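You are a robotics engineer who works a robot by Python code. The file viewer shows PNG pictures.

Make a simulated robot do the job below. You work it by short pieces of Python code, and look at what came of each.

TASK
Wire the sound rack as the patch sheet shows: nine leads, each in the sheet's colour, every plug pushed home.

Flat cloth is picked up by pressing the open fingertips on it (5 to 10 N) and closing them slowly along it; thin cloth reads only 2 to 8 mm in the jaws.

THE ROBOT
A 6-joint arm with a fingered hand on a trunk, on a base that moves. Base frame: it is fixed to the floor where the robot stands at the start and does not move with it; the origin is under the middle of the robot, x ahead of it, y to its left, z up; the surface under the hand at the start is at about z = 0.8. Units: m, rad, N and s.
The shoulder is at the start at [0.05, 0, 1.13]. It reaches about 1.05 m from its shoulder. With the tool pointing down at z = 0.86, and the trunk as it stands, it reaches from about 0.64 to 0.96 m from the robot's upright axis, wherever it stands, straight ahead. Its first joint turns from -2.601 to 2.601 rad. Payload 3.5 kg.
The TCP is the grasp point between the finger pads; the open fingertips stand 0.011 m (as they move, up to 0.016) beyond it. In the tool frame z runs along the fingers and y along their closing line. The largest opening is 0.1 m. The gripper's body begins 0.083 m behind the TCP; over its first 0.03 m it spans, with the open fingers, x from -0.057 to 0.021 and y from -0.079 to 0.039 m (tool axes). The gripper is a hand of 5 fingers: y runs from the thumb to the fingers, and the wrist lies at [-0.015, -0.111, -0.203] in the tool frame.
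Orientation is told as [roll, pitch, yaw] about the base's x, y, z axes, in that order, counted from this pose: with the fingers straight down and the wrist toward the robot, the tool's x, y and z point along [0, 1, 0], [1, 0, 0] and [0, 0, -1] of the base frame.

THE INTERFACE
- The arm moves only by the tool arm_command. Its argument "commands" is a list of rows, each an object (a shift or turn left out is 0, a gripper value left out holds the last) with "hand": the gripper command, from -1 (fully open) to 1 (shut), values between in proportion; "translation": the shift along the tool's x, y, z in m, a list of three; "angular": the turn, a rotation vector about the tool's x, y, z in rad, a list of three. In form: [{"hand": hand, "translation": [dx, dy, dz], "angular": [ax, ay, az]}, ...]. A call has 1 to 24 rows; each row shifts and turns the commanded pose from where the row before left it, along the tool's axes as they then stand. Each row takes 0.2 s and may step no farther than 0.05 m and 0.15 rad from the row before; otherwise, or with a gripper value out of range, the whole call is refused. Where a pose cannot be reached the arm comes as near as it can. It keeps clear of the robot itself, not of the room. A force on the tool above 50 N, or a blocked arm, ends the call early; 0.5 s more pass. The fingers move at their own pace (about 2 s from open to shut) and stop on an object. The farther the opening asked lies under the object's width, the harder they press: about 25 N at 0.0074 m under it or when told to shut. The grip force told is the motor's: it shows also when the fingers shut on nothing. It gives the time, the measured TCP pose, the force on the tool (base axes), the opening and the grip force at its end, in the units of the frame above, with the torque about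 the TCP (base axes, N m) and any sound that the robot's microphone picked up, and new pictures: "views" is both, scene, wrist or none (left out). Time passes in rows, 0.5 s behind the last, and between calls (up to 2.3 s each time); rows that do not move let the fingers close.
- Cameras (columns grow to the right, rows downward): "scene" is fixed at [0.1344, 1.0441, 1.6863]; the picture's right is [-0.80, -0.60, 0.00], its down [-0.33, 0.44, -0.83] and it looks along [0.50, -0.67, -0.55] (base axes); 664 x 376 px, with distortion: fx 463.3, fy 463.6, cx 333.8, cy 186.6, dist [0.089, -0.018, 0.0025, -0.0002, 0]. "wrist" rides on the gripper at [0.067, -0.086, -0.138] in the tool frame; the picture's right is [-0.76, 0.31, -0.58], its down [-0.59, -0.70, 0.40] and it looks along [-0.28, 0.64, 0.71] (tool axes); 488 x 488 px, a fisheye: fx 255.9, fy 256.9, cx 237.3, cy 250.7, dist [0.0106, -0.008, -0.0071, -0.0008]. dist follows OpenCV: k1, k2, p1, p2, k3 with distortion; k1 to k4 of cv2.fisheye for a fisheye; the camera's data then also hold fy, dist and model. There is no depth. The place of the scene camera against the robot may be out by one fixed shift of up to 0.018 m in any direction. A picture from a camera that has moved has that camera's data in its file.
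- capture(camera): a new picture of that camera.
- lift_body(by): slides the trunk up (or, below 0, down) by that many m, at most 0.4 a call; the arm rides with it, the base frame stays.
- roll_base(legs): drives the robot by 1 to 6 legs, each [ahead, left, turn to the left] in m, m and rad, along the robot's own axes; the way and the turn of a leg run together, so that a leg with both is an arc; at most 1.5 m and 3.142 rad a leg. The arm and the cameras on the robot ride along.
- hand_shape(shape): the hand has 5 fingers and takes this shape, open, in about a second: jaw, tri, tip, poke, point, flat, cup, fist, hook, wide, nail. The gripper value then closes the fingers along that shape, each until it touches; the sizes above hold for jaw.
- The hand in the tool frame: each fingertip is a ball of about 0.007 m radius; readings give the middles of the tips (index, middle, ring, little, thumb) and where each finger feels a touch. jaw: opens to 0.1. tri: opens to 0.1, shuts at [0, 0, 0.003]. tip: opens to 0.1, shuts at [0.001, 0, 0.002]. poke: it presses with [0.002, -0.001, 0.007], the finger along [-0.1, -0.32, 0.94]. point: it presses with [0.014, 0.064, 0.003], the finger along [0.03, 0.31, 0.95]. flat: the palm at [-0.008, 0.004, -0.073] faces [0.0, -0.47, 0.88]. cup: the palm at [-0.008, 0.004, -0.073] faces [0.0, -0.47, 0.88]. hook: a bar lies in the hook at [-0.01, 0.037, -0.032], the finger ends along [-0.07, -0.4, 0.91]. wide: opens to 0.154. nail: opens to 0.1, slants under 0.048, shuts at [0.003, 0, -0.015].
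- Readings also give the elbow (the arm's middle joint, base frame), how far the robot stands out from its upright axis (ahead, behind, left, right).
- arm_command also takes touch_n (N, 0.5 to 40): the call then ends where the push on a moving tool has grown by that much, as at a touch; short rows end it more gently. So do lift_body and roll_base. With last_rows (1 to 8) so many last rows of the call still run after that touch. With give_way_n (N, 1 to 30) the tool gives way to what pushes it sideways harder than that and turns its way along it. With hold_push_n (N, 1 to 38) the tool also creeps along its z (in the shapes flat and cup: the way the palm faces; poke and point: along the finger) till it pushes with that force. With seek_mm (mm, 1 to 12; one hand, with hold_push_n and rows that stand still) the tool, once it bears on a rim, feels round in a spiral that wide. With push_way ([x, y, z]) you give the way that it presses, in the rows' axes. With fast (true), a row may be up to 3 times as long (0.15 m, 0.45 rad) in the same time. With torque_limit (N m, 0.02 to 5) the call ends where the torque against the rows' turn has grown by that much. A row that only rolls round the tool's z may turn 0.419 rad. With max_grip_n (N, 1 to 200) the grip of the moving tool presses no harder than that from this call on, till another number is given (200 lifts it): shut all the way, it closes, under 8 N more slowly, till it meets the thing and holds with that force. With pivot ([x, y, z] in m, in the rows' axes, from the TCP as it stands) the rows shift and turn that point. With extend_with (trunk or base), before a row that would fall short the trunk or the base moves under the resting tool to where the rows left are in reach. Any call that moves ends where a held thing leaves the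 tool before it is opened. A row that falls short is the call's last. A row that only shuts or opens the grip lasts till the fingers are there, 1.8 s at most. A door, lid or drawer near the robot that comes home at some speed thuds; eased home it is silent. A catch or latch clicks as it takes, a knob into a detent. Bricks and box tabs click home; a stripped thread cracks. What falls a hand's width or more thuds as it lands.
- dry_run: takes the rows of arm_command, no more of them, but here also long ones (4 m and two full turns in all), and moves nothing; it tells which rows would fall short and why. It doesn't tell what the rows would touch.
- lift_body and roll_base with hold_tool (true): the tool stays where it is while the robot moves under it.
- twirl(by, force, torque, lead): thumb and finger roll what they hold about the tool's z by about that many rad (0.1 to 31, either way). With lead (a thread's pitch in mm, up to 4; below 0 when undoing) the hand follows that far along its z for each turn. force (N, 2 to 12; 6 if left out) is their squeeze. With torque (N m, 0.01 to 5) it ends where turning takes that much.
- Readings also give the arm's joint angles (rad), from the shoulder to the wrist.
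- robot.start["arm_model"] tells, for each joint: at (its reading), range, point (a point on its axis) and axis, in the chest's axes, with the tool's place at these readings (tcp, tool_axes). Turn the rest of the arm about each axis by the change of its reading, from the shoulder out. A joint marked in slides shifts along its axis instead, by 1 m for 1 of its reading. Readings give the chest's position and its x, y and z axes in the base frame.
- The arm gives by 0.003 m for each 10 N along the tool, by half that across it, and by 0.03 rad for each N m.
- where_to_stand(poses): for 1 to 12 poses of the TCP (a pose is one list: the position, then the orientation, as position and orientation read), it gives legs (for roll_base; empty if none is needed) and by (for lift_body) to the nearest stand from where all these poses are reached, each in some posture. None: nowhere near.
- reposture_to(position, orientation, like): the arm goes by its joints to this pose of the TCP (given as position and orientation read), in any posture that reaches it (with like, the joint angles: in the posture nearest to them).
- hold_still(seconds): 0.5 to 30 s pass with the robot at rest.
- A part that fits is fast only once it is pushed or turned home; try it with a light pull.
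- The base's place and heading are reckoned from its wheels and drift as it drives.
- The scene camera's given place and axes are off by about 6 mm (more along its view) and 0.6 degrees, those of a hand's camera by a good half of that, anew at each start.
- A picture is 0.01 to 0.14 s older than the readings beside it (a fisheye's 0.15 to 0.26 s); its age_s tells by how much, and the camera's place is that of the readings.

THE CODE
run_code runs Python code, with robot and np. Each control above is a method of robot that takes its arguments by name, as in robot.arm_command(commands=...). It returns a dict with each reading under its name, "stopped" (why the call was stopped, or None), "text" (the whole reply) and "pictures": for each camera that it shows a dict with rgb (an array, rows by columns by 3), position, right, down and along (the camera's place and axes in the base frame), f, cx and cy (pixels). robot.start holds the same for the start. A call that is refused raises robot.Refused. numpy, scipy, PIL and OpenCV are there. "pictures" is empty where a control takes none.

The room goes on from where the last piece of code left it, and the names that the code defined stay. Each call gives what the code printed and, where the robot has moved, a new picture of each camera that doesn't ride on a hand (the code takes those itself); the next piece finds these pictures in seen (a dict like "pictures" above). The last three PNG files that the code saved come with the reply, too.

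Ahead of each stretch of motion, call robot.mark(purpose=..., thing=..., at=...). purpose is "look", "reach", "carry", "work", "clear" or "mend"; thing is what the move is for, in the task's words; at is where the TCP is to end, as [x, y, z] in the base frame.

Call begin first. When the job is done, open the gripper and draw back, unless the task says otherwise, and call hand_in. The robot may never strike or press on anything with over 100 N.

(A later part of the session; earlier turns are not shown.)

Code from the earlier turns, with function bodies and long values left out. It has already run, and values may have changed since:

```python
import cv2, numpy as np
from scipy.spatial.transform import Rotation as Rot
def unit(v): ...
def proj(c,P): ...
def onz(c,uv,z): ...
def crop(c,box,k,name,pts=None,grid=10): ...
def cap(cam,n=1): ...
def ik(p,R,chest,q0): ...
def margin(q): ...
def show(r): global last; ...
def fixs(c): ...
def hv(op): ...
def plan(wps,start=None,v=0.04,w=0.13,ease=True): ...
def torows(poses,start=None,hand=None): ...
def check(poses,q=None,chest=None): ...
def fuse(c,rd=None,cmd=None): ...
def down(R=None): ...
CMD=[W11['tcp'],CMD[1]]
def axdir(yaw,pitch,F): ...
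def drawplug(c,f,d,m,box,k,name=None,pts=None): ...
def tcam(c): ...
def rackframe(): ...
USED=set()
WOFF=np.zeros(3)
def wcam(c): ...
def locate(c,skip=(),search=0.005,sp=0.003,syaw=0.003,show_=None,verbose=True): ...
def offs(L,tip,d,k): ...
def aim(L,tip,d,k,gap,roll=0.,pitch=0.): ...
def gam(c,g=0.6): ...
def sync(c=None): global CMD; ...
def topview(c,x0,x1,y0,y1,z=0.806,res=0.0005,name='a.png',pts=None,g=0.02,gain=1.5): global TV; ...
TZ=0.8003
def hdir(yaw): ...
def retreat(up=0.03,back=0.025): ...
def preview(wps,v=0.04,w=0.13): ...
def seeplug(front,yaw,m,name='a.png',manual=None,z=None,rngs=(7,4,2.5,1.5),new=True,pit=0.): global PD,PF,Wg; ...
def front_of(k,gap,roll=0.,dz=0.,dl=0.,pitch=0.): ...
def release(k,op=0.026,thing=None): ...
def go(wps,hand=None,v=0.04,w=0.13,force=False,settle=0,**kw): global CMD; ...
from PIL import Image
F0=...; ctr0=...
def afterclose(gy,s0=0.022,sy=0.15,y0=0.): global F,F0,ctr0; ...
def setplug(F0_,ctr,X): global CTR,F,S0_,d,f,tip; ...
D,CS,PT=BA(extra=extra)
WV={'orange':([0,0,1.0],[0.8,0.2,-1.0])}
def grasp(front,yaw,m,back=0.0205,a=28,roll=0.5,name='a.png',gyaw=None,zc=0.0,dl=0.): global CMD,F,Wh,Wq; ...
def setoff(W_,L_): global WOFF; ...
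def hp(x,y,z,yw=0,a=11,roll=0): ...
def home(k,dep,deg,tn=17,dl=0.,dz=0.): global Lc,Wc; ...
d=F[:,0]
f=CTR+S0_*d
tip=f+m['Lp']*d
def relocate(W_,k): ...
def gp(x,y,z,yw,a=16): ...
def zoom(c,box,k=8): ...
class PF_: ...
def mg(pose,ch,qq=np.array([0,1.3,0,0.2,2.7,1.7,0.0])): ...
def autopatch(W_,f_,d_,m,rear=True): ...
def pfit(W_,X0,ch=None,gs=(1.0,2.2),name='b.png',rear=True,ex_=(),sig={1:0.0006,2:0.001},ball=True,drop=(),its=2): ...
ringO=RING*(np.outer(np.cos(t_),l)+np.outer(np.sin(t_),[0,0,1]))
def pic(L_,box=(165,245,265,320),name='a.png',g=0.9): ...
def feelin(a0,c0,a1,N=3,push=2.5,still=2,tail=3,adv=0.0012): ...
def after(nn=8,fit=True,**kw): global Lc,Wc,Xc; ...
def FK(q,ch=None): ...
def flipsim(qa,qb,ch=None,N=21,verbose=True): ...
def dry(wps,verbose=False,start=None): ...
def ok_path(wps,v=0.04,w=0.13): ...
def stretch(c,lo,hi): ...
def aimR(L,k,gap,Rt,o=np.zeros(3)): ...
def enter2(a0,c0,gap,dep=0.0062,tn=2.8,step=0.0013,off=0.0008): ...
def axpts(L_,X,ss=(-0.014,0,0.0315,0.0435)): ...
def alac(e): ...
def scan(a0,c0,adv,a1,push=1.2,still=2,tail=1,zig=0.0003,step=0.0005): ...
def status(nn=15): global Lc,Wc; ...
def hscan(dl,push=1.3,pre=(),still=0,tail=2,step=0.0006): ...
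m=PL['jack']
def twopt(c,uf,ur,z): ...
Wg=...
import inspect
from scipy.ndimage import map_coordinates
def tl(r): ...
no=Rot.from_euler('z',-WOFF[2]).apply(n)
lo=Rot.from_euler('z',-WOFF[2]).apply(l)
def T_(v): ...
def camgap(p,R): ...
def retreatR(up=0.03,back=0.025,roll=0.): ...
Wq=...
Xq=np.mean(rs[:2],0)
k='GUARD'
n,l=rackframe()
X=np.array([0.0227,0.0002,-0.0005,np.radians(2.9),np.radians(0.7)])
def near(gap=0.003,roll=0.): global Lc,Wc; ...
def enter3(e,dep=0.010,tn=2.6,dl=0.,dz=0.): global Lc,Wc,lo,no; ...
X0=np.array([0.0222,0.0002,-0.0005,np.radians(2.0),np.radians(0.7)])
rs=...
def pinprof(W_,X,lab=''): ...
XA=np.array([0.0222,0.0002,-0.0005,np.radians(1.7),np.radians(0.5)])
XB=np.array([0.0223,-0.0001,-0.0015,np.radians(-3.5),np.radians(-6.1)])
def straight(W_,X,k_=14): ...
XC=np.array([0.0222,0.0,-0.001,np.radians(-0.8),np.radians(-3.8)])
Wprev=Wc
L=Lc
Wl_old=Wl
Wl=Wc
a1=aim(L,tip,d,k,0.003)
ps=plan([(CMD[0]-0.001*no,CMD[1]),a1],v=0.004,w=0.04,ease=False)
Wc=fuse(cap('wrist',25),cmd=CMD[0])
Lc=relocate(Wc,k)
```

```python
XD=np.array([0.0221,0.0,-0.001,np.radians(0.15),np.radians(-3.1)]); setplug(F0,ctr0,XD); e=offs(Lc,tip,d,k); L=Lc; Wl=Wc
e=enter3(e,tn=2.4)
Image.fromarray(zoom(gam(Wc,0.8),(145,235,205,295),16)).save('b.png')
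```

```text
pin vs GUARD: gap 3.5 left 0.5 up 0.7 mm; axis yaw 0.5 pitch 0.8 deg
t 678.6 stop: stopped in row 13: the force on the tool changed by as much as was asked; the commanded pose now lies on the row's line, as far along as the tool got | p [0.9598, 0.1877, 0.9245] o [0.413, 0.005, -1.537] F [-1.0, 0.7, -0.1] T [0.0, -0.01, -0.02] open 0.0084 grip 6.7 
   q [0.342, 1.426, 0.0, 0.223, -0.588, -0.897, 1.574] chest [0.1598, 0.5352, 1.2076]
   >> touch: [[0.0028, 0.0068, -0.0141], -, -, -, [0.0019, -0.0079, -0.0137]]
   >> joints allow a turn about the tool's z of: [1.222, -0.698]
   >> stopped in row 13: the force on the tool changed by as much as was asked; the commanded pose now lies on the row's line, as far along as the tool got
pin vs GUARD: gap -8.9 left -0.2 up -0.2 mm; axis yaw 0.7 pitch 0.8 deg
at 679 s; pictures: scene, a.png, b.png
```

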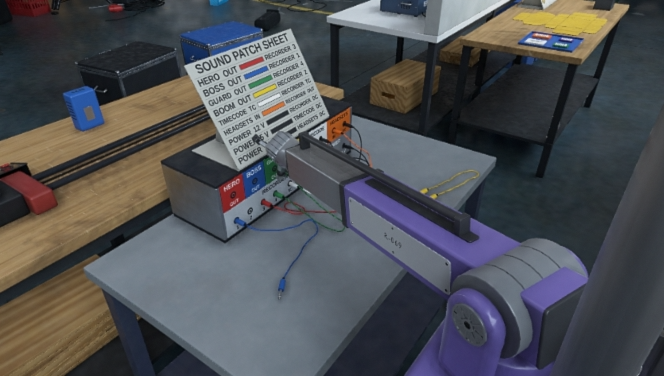

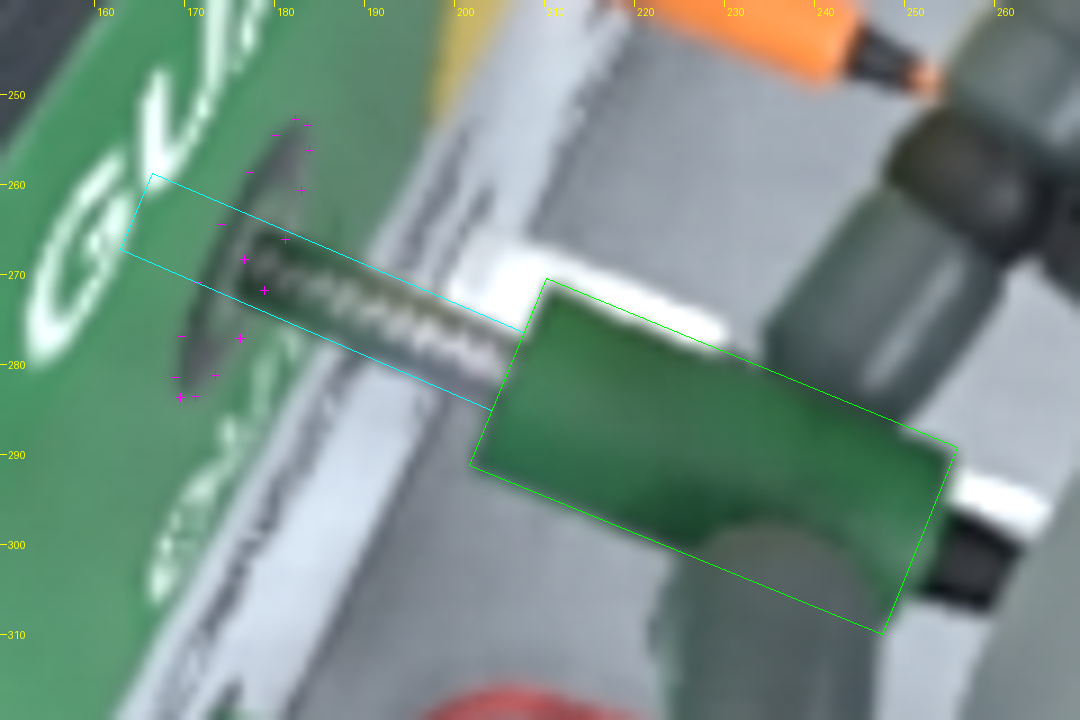

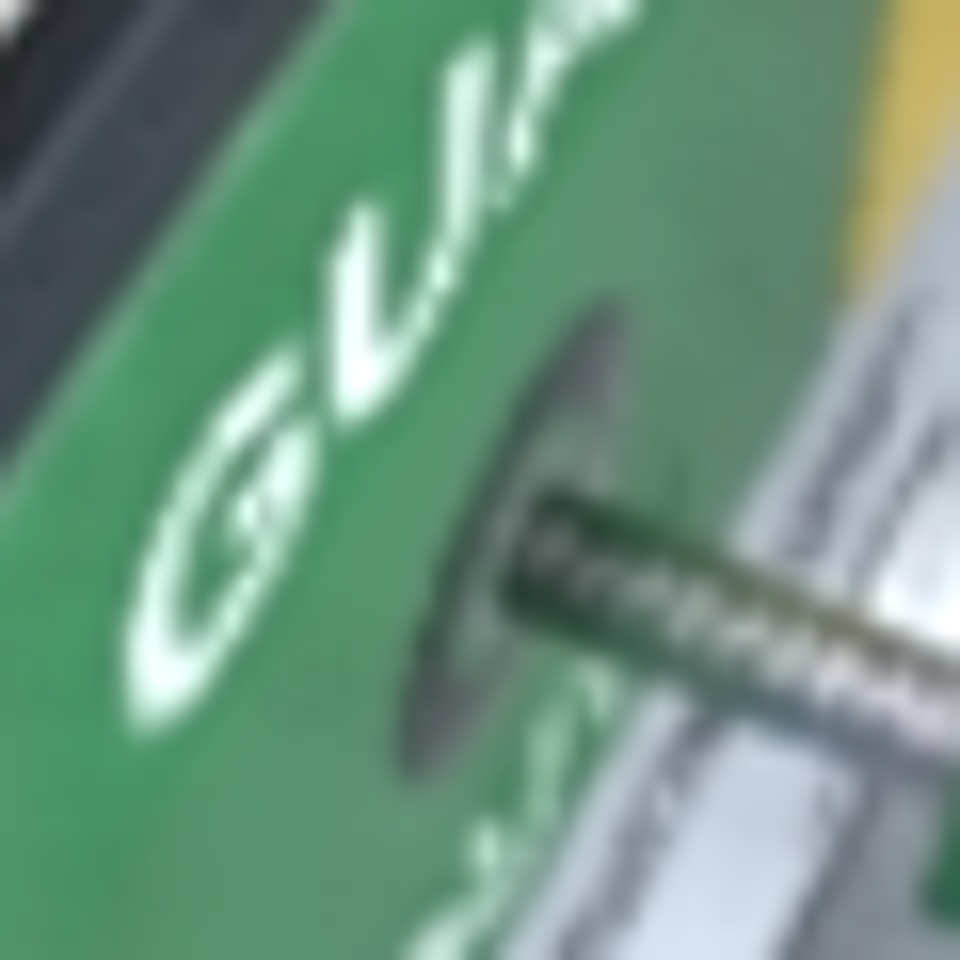

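```python
dep=e@n
ok=home(k,dep,0,tn=18); print(ok)
```

```text
t 682.2 stop: None | p [0.9844, 0.1892, 0.9281] o [0.415, 0.005, -1.541] F [-15.4, 3.2, 1.6] T [-0.02, -0.21, -0.01] open 0.0077 grip 10.9 
   q [0.326, 1.429, 0.0, 0.248, -0.595, -0.911, 1.59] chest [0.1563, 0.537, 1.2074]
   >> touch: [[0.005, 0.0071, -0.0155], -, -, -, [0.0016, -0.0069, -0.0142]]
   >> joints allow a turn about the tool's z of: [0.873, -0.698]
   >> heard: snap
no sockets
True
at 682 s; pictures: scene, a.png
```

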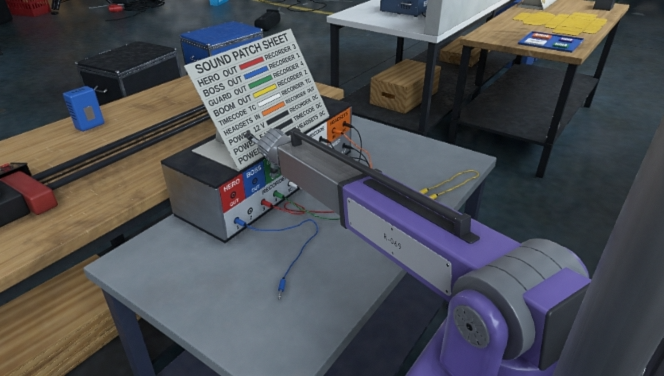

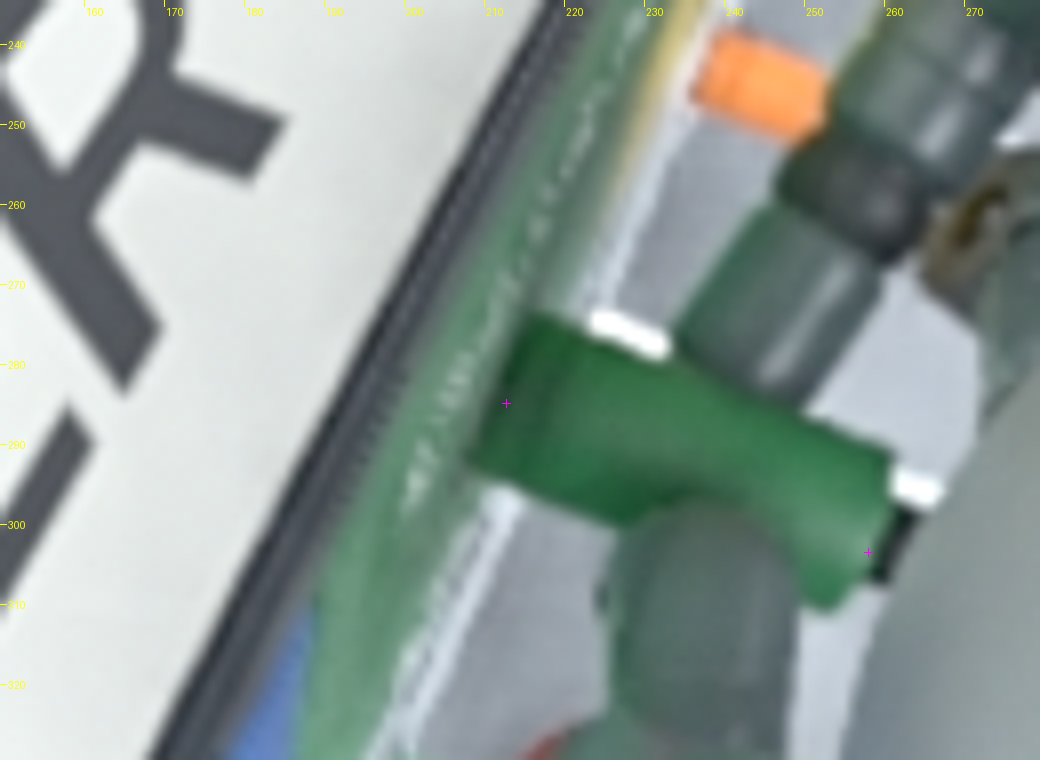

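```python
release(k,op=0.023,thing='green plug in GUARD OUT')
S=fixs(cap('scene',8))
Image.fromarray(zoom(S,(400,155,500,215),10)).save('a.png')
topview(S,0.55,0.75,-0.42,-0.05,name='b.png',gain=1.3)
cg=wcam(Wg)
print('yellow1',onz(cg,(48,252),TZ+0.0072)[0],onz(cg,(27.5,237),TZ+0.0072)[0],onz(cg,(6,221),TZ+0.0072)[0],'yellow2 tip',onz(cg,(18.5,290.5),TZ+0.0072)[0])
print('red',onz(cg,(185.5,435),TZ+0.0072)[0],onz(cg,(212,471),TZ+0.0072)[0])
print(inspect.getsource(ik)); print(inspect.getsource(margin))
```

```text
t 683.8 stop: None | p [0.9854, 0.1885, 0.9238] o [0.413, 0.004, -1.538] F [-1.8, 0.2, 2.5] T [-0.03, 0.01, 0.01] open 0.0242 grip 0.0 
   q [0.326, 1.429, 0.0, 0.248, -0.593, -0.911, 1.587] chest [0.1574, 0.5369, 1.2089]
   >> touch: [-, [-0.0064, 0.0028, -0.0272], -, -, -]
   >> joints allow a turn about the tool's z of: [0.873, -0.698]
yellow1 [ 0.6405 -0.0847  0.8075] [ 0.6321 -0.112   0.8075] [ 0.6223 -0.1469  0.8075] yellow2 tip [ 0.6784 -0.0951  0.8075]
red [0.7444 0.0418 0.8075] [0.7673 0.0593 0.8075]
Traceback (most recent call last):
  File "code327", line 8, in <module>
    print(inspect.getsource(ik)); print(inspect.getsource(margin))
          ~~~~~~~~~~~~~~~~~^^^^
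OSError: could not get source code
at 684 s; pictures: scene, a.png, b.png
```

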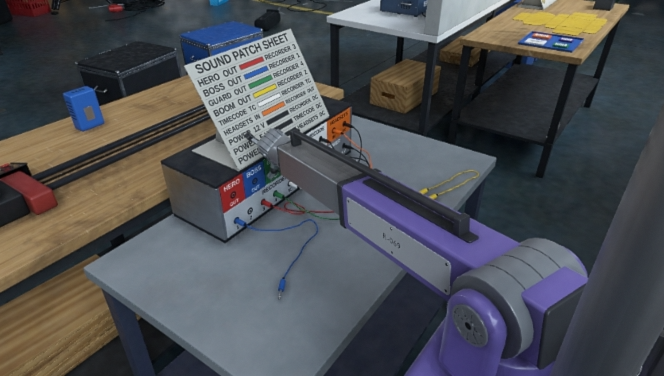

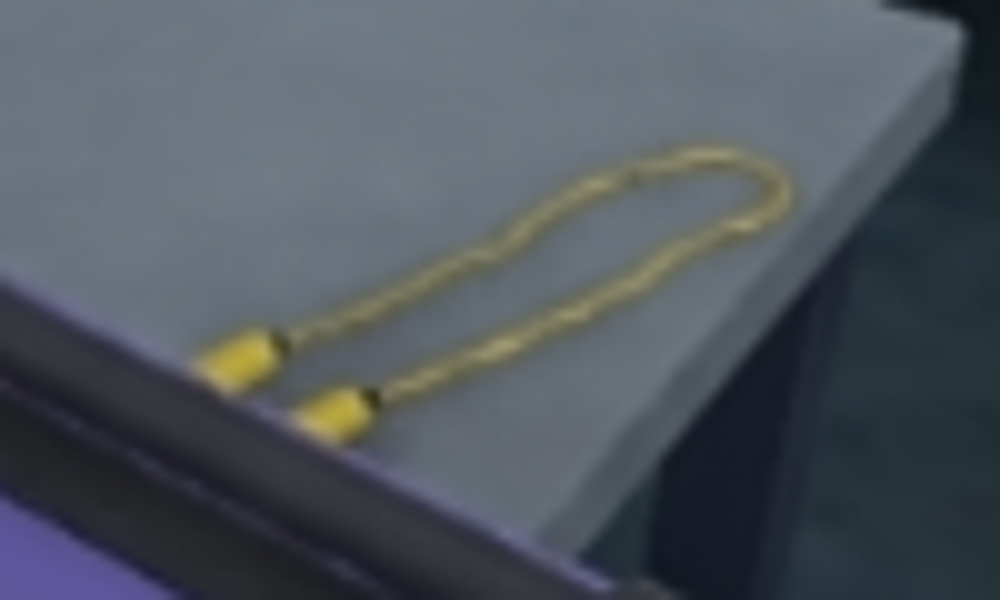

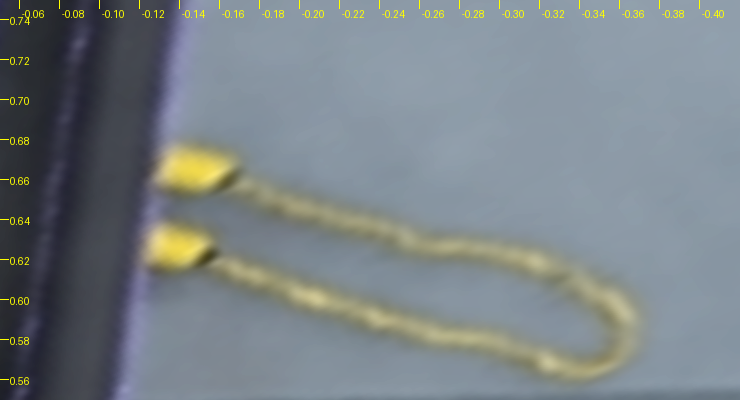

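```python
chest0=np.array(last['chest position']); q0=np.array(last['joint angles'])
setplug(F0,ctr0,np.array([0.022,0,0,np.radians(2),0]))
def seqtest(by,verbose=True):
    ch=chest0+np.array([-0.03*(by-0.5368),by-0.5368,0]); 
    off=np.array([ch[0]-chest0[0],by-0.5368,0])
    st=(CMD[0]+off+[-0.1,0,0.04],CMD[1]); q=ik(*st,ch,q0); out=[]
    segs={'y1':[gp(0.626,-0.135,0.85,74,20),gp(0.626,-0.135,TZ+0.0078,74,20)],
          'BOOM':[hp(0.80,0.03,0.93,35,20),front_of('BOOM',0.02),front_of('BOOM',-0.033)],
          'y2':[hp(0.85,0.03,0.97,30,20),gp(0.67,-0.14,TZ+0.0078,90,20)],
          'R2':[hp(0.80,0.2,0.90,35,20),front_of('R2',0.02,np.radians(15)),(lambda P:(P[0],Rot.from_rotvec(-l*np.radians(8)).as_matrix()@P[1]))(front_of('R2',-0.033,np.radians(15)))],
          'blue':[hp(0.85,0.38,0.90,55,20),gp(0.72,0.45,TZ+0.0078,120,20)],
          'BOSS':[hp(0.83,0.36,0.93,55,20),front_of('BOSS',0.02),front_of('BOSS',-0.033)],
          'red':[hp(0.86,0.25,0.99,60,15),hp(0.81,0.15,0.93,140,10),gp(0.785,0.073,0.85,217,20),gp(0.785,0.073,TZ+0.0078,217,20)],
          'HERO':[hp(0.80,0.15,0.90,150,10),hp(0.85,0.3,0.93,60,15),front_of('HERO',0.02),front_of('HERO',-0.033)]}
    for nm,w in segs.items():
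        ps=plan(w,start=st); mm,j,q=check(ps,q,ch); st=ps[-1]; print('  ',nm,mm.round(2),'jump %.2f'%j,q.round(2))
for by in (0.42,0.38,0.34):
    print(by); seqtest(by)
```

```text
0.42
   y1 [1.43 0.58 0.1  2.09 0.86 1.61] jump 0.34 [ 1.13  1.24  0.    0.23  0.77 -1.13 -1.04]
   BOOM [1.46 0.58 0.08 2.09 0.92 1.36] jump 0.32 [ 0.29  1.43  0.    0.25 -0.64 -1.03  1.64]
   y2 [1.49 0.6  0.04 2.1  0.71 1.45] jump 0.30 [ 1.08  1.27  0.    0.29  0.75 -1.3  -1.18]
   R2 [1.5  0.59 0.04 2.1  0.76 1.1 ] jump 0.36 [ 0.08  1.31  0.    0.21 -0.47 -0.92  1.9 ]
   blue [2.35 0.45 0.02 2.03 1.04 1.16] jump 0.27 [ 0.22  1.11  0.    0.04  0.83 -0.97 -1.06]
   BOSS [2.34 0.46 0.01 2.04 0.84 1.15] jump 0.25 [ 0.05  1.43  0.    0.22 -0.7  -1.17  1.85]
   red [ 1.96  0.63 -0.03  2.18 -0.05  0.4 ] jump 0.24 [ 0.51  1.29  0.    0.36 -0.   -2.02 -2.6 ]
   HERO [ 1.97  0.64 -0.02  2.14 -0.01  0.46] jump 0.27 [-0.07  1.43  0.    0.22 -0.72 -1.24  1.95]
0.38
   y1 [1.46 0.56 0.1  2.08 0.89 1.6 ] jump 0.34 [ 1.11  1.22  0.    0.19  0.78 -1.1  -1.03]
   BOOM [1.49 0.57 0.08 2.09 0.95 1.31] jump 0.33 [ 0.23  1.43  0.    0.24 -0.65 -1.06  1.69]
   y2 [1.51 0.59 0.08 2.1  0.74 1.39] jump 0.30 [ 1.05  1.25  0.    0.25  0.76 -1.27 -1.17]
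   R2 [1.53 0.58 0.02 2.09 0.79 1.04] jump 0.38 [ 0.02  1.31  0.    0.2  -0.49 -0.94  1.97]
   blue [2.43 0.44 0.02 2.03 1.09 1.09] jump 0.27 [ 0.13  1.1   0.    0.03  0.83 -0.91 -1.  ]
   BOSS [2.42 0.45 0.   2.04 0.8  1.1 ] jump 0.26 [-0.01  1.43  0.    0.22 -0.71 -1.2   1.9 ]
   red [ 2.01  0.62 -0.01  2.16 -0.04  0.45] jump 0.23 [ 0.47  1.29  0.    0.34  0.03 -2.01 -2.56]
   HERO [ 2.01  0.63 -0.01  2.14  0.    0.5 ] jump 0.28 [-0.13  1.43  0.    0.22 -0.72 -1.28  1.99]
0.34
   y1 [1.48 0.54 0.09 2.08 0.92 1.6 ] jump 0.34 [ 1.08  1.2   0.    0.16  0.79 -1.07 -1.02]
   BOOM [1.52 0.55 0.06 2.08 0.92 1.26] jump 0.33 [ 0.18  1.43  0.    0.23 -0.67 -1.09  1.74]
   y2 [1.54 0.57 0.09 2.09 0.77 1.34] jump 0.31 [ 1.03  1.24  0.    0.22  0.77 -1.24 -1.16]
   R2 [1.56 0.56 0.01 2.09 0.82 0.97] jump 0.40 [-0.04  1.31  0.    0.2  -0.51 -0.97  2.03]
   blue [2.5  0.44 0.01 2.03 1.06 1.02] jump 0.27 [ 0.05  1.1   0.    0.03  0.83 -0.85 -0.94]
   BOSS [ 2.49  0.45 -0.    2.04  0.77  1.05] jump 0.26 [-0.07  1.43  0.    0.22 -0.72 -1.24  1.94]
   red [ 2.06  0.62  0.01  2.15 -0.04  0.49] jump 0.24 [ 0.42  1.28  0.    0.32  0.06 -2.   -2.51]
   HERO [2.06 0.62 0.01 2.13 0.01 0.55] jump 0.28 [-0.19  1.43  0.    0.22 -0.73 -1.32  2.04]
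at 684 s; pictures: none, as the robot has not moved
```

```python
wps=[retreat(0.034,0.018),hp(0.84,0.155,0.972,25,20)]
preview(wps); print(ok_path(wps))
robot.mark(purpose='clear',thing='green plug in GUARD OUT',at=[float(x) for x in wps[-1][0]])
go(wps,hand=hv(0.023))
robot.mark(purpose='reach',thing='yellow lead: first plug',at=[0.626,-0.135,0.82])
r=show(robot.roll_base(legs=[[0.0075,-0.207,0.0]])); print(r['text'][-600:])
W0=sync(fuse(cap('wrist',6)))
Image.fromarray(np.clip(gam(W0,0.8)['rgb'],0,255).astype(np.uint8)).resize((976,976),Image.BICUBIC).save('b.png')
L0=locate(W0,search=0.014,sp=0.012,syaw=0.02,show_='a.png')
```

```text
rows 6 margins [2.0037 0.7823 0.0913 2.2783 1.0872 1.4353] jump 0.22 q [ 0.5619  1.4613  0.      0.1287 -0.1481 -0.7511  0.7671] {'wrist': 0.142, 'base': 0.107, 'cam': 0.078, 'fore': 0.193, 'palm': 0.06, 'kn': 0.075}
True
t 685.6 stop: None | p [0.8408, 0.1489, 0.9572] o [0.353, -0.002, -1.142] F [0.0, -0.4, -0.2] T [-0.04, 0.0, 0.05] open 0.0233 grip 0.1 
   q [0.548, 1.464, 0.0, 0.126, -0.148, -0.75, 0.771] chest [0.1573, 0.5366, 1.2088]
   >> joints allow a turn about the tool's z of: [2.443, -3.491]
t 687.5 stop: None | p [0.8466, -0.0596, 0.9583] o [0.351, 0.0, -1.144] F [-0.1, 0.0, -0.6] T [0.01, 0.01, 0.0] open 0.0233 grip 0.0 
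   q [0.548, 1.464, 0.0, 0.126, -0.15, -0.752, 0.773] chest [0.1634, 0.3275, 1.2089]
0, -0.6]
wrist_torque: [0.01, 0.01, 0.0]
opening: 0.0233
finger_force: 0.0
shape: nail
fingertips: [[0.0031, 0.0187, -0.0144], [-0.0097, -0.0113, -0.0328], [-0.0234, -0.0173, -0.0412], [-0.0341, -0.0154, -0.0492], [0.0017, -0.0194, -0.0151]]
joint angles: [0.548, 1.464, 0.0, 0.126, -0.15, -0.752, 0.773]
elbow: [0.6397, 0.0649, 1.1553]
trunk travel left (down, up): [-0.703, 0.007]
robot x, y, heading: [0.1622, 0.3267, -0.008]
stands out: [0.712, 0.329, 0.31, 0.441]
chest position: [0.1634, 0.3275, 1.2089]
chest axes: [[0.9999, -0.0127, -0.0007], [0.0127, 0.9999, 0.0003], [0.0007, -0.0003, 1.0]]
no sockets
at 687 s; pictures: scene, b.png
```

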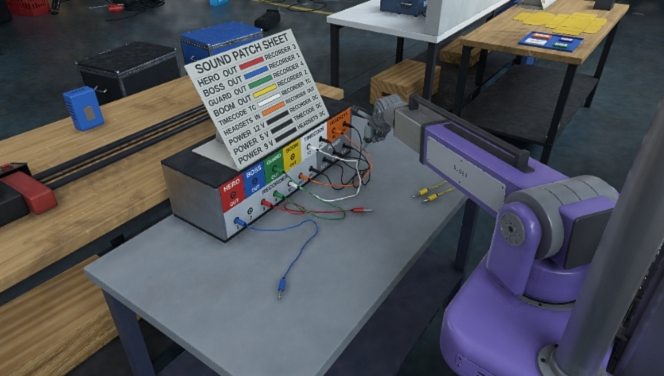

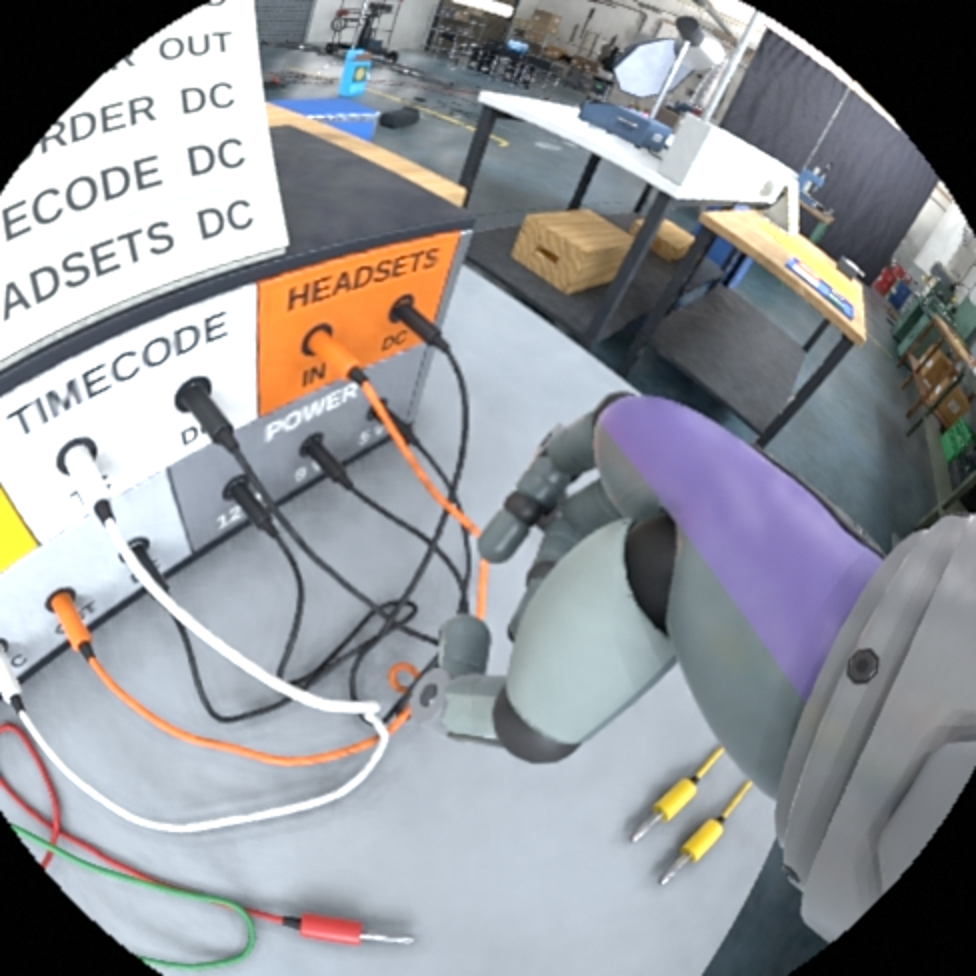

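```python
c0=wcam(W0); ks=['T_TC','T_DC','H_IN','H_DC','P12','Pb','R_OUT']
crop(gam(W0,0.9),(10,135,230,330),5,'a.png',proj(c0,np.vstack([PT[q]+ringO for q in ks])))
print(len(ringO), np.linalg.norm(ringO[0]))
```

```text
16 0.0109
at 687 s; pictures: a.png
```

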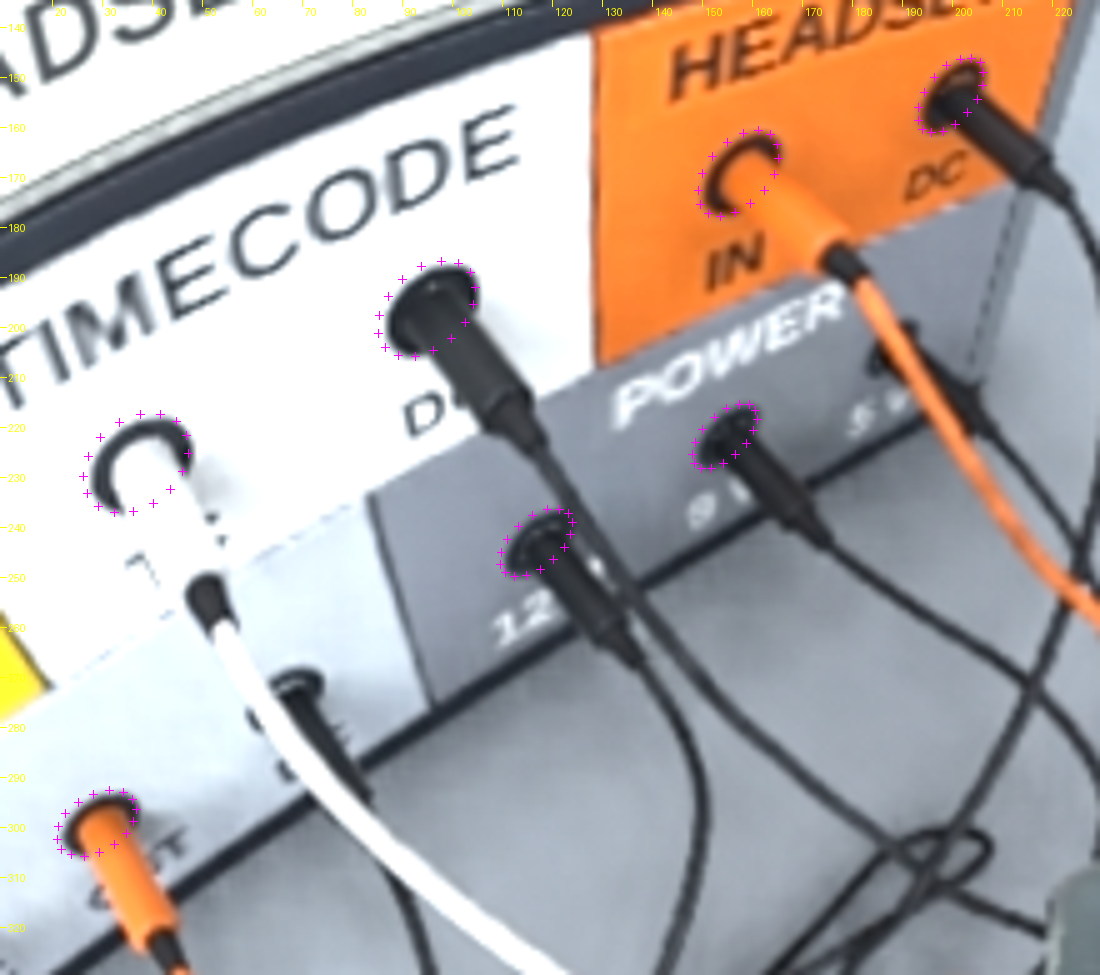

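```python
U_=set(USED); USED.clear()
try: L0=locate(W0,search=0.003,sp=0.004,syaw=0.006,show_='a.png')
finally: USED.update(U_)
print(WOFF); Wsave=WOFF.copy(); setoff(W0,L0)
c0=wcam(W0)
for nm,ut,ur in (('y1',(331.3,441.5),(359,412.5)),('y2',(316.5,420),(346,391.5))):
    a_=onz(c0,ut,TZ+0.0072)[0]; b_=onz(c0,ur,TZ+0.0072)[0]; print(nm,a_,b_,np.linalg.norm(a_-b_),np.degrees(np.arctan2(*(a_-b_)[[1,0]])))
topview(c0,0.58,0.72,-0.2,-0.05,z=TZ+0.0072,res=0.0002,name='b.png',gain=1.0)
```

```text
locate ['T_TC', 'T_DC', 'H_IN', 'H_DC', 'R_OUT', 'R_DC', 'P12', 'Pb', 'Pc'] shift mm [0.6 1.3 0.6] rot deg [-0.01 -0.01 -0.12] max res px 0.16
[0.0019 0.0066 0.0059]
WOFF [0.0027 0.0077 0.0037] dz 0.0005754282000460798
y1 [ 0.6363 -0.0842  0.8075] [ 0.6207 -0.1454  0.8075] 0.06320660971597113 75.64507926867056
y2 [ 0.6755 -0.0945  0.8075] [ 0.6597 -0.157   0.8075] 0.06448419974657202 75.84944602688982
at 687 s; pictures: a.png, b.png
```

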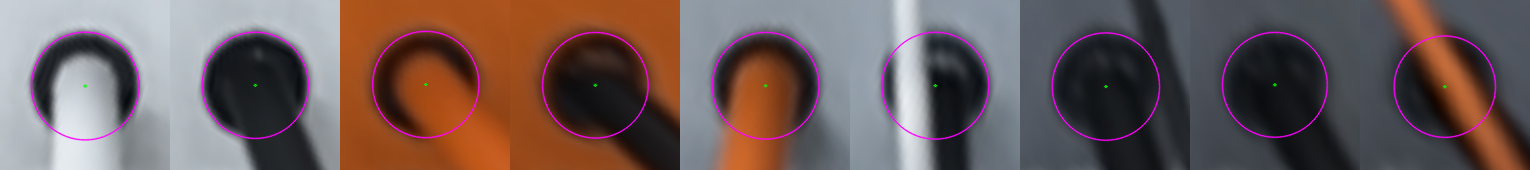

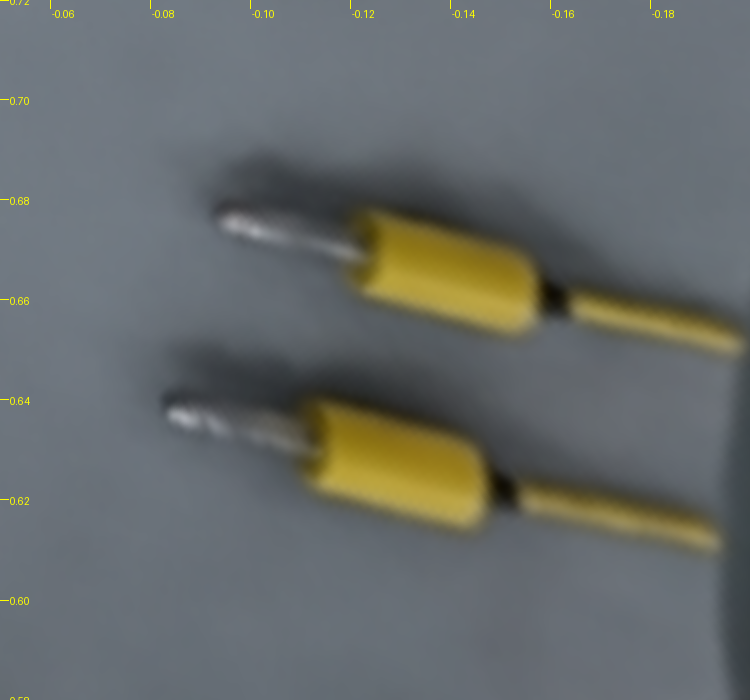

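```python
f0=np.array([0.631,-0.1115,TZ+0.0072]); yd=75.3; G=f0-0.022*hdir(np.radians(yd))
wps=[gp(0.70,-0.11,0.895,60,20),gp(G[0],G[1],TZ+0.036,yd,20)]
preview(wps); print(ok_path(wps))
robot.mark(purpose='reach',thing='yellow lead: first plug',at=[float(x) for x in gp(G[0],G[1],TZ+0.0078,yd,20)[0]])
go(wps,hand=hv(0.023),settle=2)
fr,yw=seeplug(f0,np.radians(yd),m)
Image.fromarray(np.clip(gam(Wg,0.8)['rgb'],0,255).astype(np.uint8)).resize((976,976),Image.BICUBIC).save('b.png')
```

```text
rows 9 margins [1.4928 0.5765 0.1033 2.0895 0.9007 1.9942] jump 0.29 q [ 1.0728  1.2397  0.      0.1418  0.7728 -1.1065 -1.0078] {'wrist': 0.302, 'base': 0.262, 'cam': 0.24, 'fore': 0.347, 'palm': 0.208, 'kn': 0.207}
True
t 690.3 stop: None | p [0.6222, -0.1347, 0.8211] o [0.354, 0.003, -0.257] F [-1.0, 0.7, -0.1] T [0.01, -0.06, 0.02] open 0.0233 grip 0.0 
   q [1.059, 1.241, 0.0, 0.141, 0.771, -1.112, -1.005] chest [0.1633, 0.3279, 1.2071]
   >> mean force: [-0.26, 0.25, -0.29]
   >> joints allow a turn about the tool's z of: [2.967, -1.571]
fit: front 15.4 mm ahead, off left/up -0.6 0.0 mm, yaw 0.4 pitch 0.0 deg, rms 0.12 px
front [ 0.6315 -0.1113  0.8075] yaw 75.7 box 157 260
at 690 s; pictures: scene, a.png, b.png
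```

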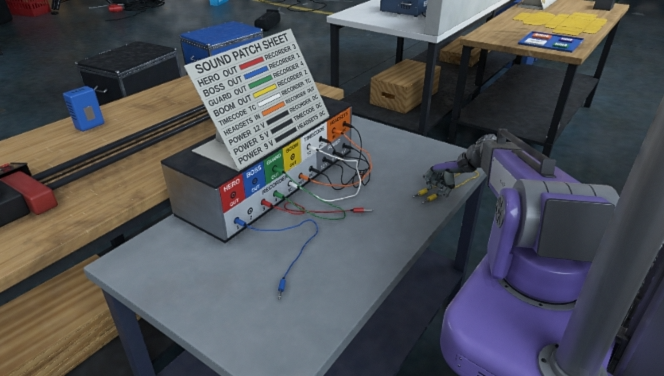

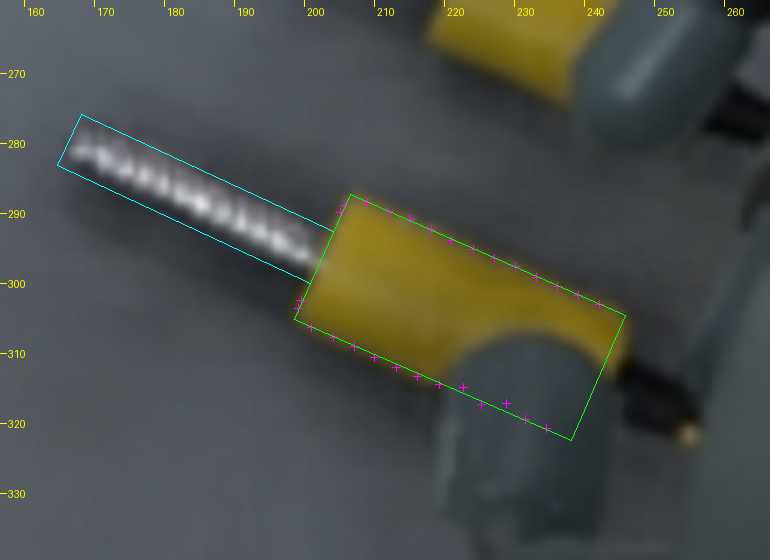

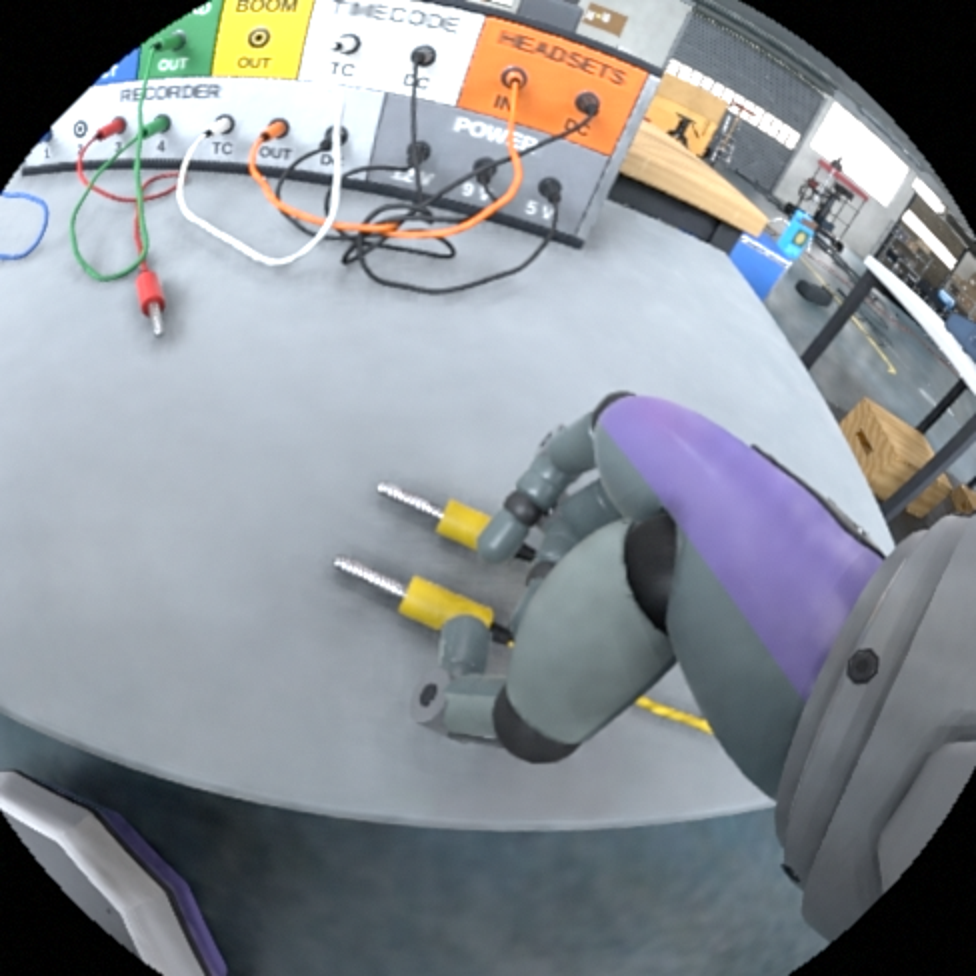

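```python
gy=yw-np.radians(2.0)
ok=grasp(fr,yw,m,back=0.022,a=20,gyaw=gy); print(ok)
if ok:
    show(robot.arm_command(commands=[{'hand':1.0},{}],max_grip_n=11,hold_push_n=3,push_way=down()))
    Wq=sync(fuse(cap('wrist',12))); afterclose(gy,y0=np.radians(2))
    WV['yellow']=([0,0,1.0],[0.5,0.5,-1.0])
    X0=np.array([0.022,0.0,0.0,np.radians(2.0),0.]); rs=[]
    for ch in WV['yellow']: rs+=pfit(Wq,X0,ch=ch,name=None,sig={1:0.001,2:0.0003,4:0.004})
    Xq=np.mean(rs[2:],0); setplug(F0,ctr0,Xq); drawplug(gam(tcam(Wq)),f,d,m,(150,240,280,335),7,'a.png')
```

```text
t 692.1 stop: None | p [0.623, -0.1358, 0.7936] o [0.346, 0.007, -0.288] F [-0.5, -1.1, 4.1] T [-0.03, -0.08, 0.0] open 0.0233 grip 0.2 
   q [1.054, 1.199, 0.0, 0.147, 0.778, -1.056, -1.011] chest [0.1632, 0.328, 1.2072]
   >> touch: [[-0.0019, 0.0162, -0.0074], -, -, -, -]
   >> joints allow a turn about the tool's z of: [3.142, -1.745]
t 693.8 stop: None | p [0.6233, -0.1347, 0.7934] o [0.346, 0.009, -0.286] F [0.5, -0.1, 0.7] T [0.0, -0.02, -0.02] open 0.0116 grip 3.9 
   q [1.054, 1.199, 0.0, 0.147, 0.777, -1.056, -1.009] chest [0.1633, 0.3279, 1.2071]
   >> mean force: [0.39, -0.06, 2.72]
   >> touch: [[0.0029, 0.008, -0.0133], -, -, -, [0.002, -0.0092, -0.0136]]
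   >> joints allow a turn about the tool's z of: [3.142, -1.745]
True
t 694.6 stop: None | p [0.6231, -0.1347, 0.7936] o [0.348, 0.007, -0.286] F [-1.2, -0.2, 1.1] T [0.02, -0.03, 0.02] open 0.0098 grip 5.2 
   q [1.054, 1.199, 0.0, 0.147, 0.777, -1.056, -1.011] chest [0.1631, 0.328, 1.2071]
   >> mean force: [-0.83, -0.32, 1.47]
   >> touch: [[0.0038, 0.008, -0.0144], -, -, -, [0.0025, -0.007, -0.0156]]
   >> joints allow a turn about the tool's z of: [3.142, -1.745]
pinch height over axis mm [2.3 2. ]
fit: front 20.9 mm ahead, off left/up 0.6 0.1 mm, yaw 1.1 pitch 0.0 deg, rms 0.16 px
ctr0 [ 0.0027 -0.0003 -0.0138] yaw in hand 3.1, tip line 1.1
s 20.7 left 0.2 up 0.1 yaw 1.0±0.5 pitch -0.0±0.2 r 7.20 L 31.70 sg 0.65 sh 0.30 Lp 29.50 rp 3.00 rms 2.47
    g 1.0 tip left 1.0 up 0.1
s 22.4 left -1.1 up 0.0 yaw 5.7±0.9 pitch 0.0±0.2 r 7.20 L 31.70 sg 0.94 sh 0.30 Lp 29.50 rp 3.00 rms 0.77
    g 2.2 tip left 4.1 up 0.0
s 20.7 left 0.6 up 0.2 yaw 3.1±0.2 pitch 0.3±0.2 r 7.20 L 31.70 sg 1.44 sh 0.30 Lp 29.50 rp 3.00 rms 1.19
    g 1.0 tip left 3.3 up 0.5
s 20.7 left 0.2 up -0.7 yaw 2.4±0.2 pitch 0.0±0.2 r 7.20 L 31.70 sg 1.01 sh 0.30 Lp 29.50 rp 3.00 rms 1.82
    g 2.2 tip left 2.2 up -0.6
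at 695 s; pictures: scene, a.png
```

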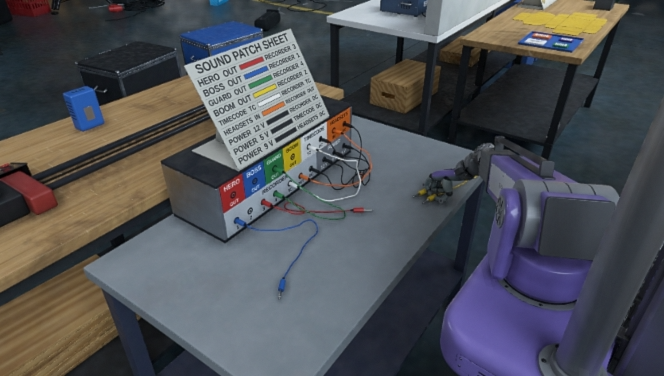

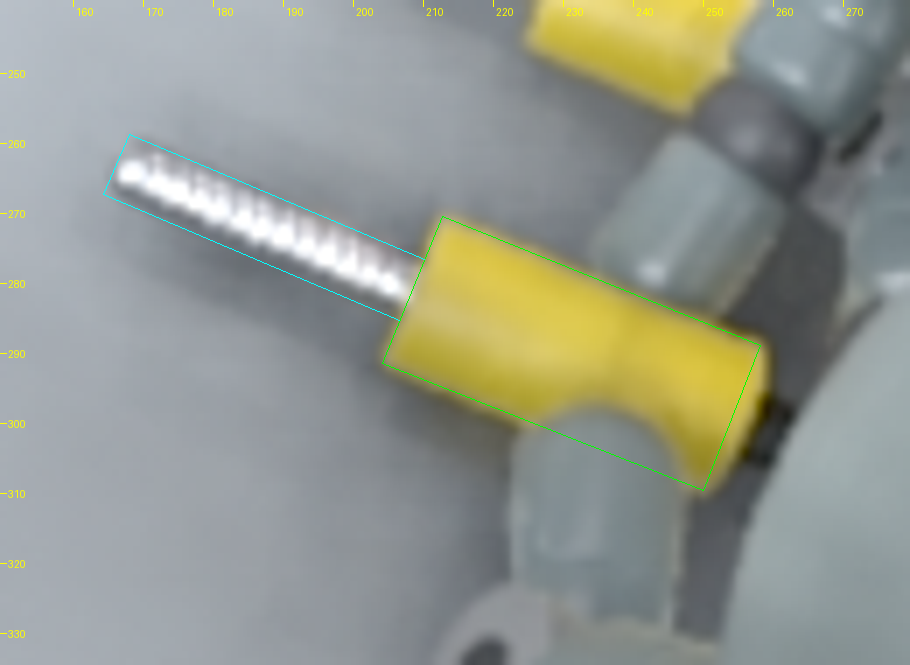

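```python
k='BOOM'; print(PT['T_TC'],PT['BOOM'])
Xq=np.array([0.0207,0.0004,0.0,np.radians(2.7),0.]); setplug(F0,ctr0,Xq)
P1=front_of(k,0.011,dz=0.002)
wps=[(CMD[0]+[0.002,0.006,0.032],CMD[1]),hp(0.77,0.045,0.925,35,20),front_of(k,0.045,dz=0.002),P1]
preview(wps); assert ok_path(wps)
robot.mark(purpose='carry',thing='yellow lead: first plug to BOOM OUT',at=[float(x) for x in P1[0]])
go(wps,v=0.033,w=0.12,settle=2)
Wl=fuse(cap('wrist',20),cmd=CMD[0]); L=locate(Wl); n,l=rackframe()
e=offs(L,tip,d,k); pic(L,box=(135,225,275,330))
Image.fromarray(np.clip(gam(Wl,0.8)['rgb'],0,255).astype(np.uint8)).resize((976,976),Image.BICUBIC).save('b.png')
```

```text
[1.0056 0.0313 0.939 ] [1.0033 0.1121 0.939 ]
rows 14 margins [1.506  0.5594 0.0247 2.0927 0.9176 1.2496] jump 0.35 q [ 0.1732  1.4279  0.      0.185  -0.6745 -1.0895  1.7524] {'wrist': 0.124, 'base': 0.093, 'cam': 0.059, 'fore': 0.181, 'palm': 0.062, 'kn': 0.088}
t 699.3 stop: None | p [0.9423, 0.1017, 0.9263] o [0.348, 0.002, -1.589] F [0.0, -0.1, -0.5] T [0.0, 0.03, 0.01] open 0.0088 grip 4.9 
   q [0.162, 1.426, 0.0, 0.185, -0.672, -1.084, 1.752] chest [0.1644, 0.3292, 1.2088]
   >> mean force: [-0.08, -0.06, -0.43]
   >> touch: [[0.0023, 0.0081, -0.0135], -, -, -, [0.0025, -0.0075, -0.0139]]
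   >> joints allow a turn about the tool's z of: [1.571, -1.047]
locate ['BOOM'] shift mm [ 0.7 -2.5  0.3] rot deg [-0.01 -0.   -0.  ] max res px 0.01
pin vs BOOM: gap 9.7 left -3.0 up 1.8 mm; axis yaw 0.0 pitch 0.1 deg
at 699 s; pictures: scene, a.png, b.png
```

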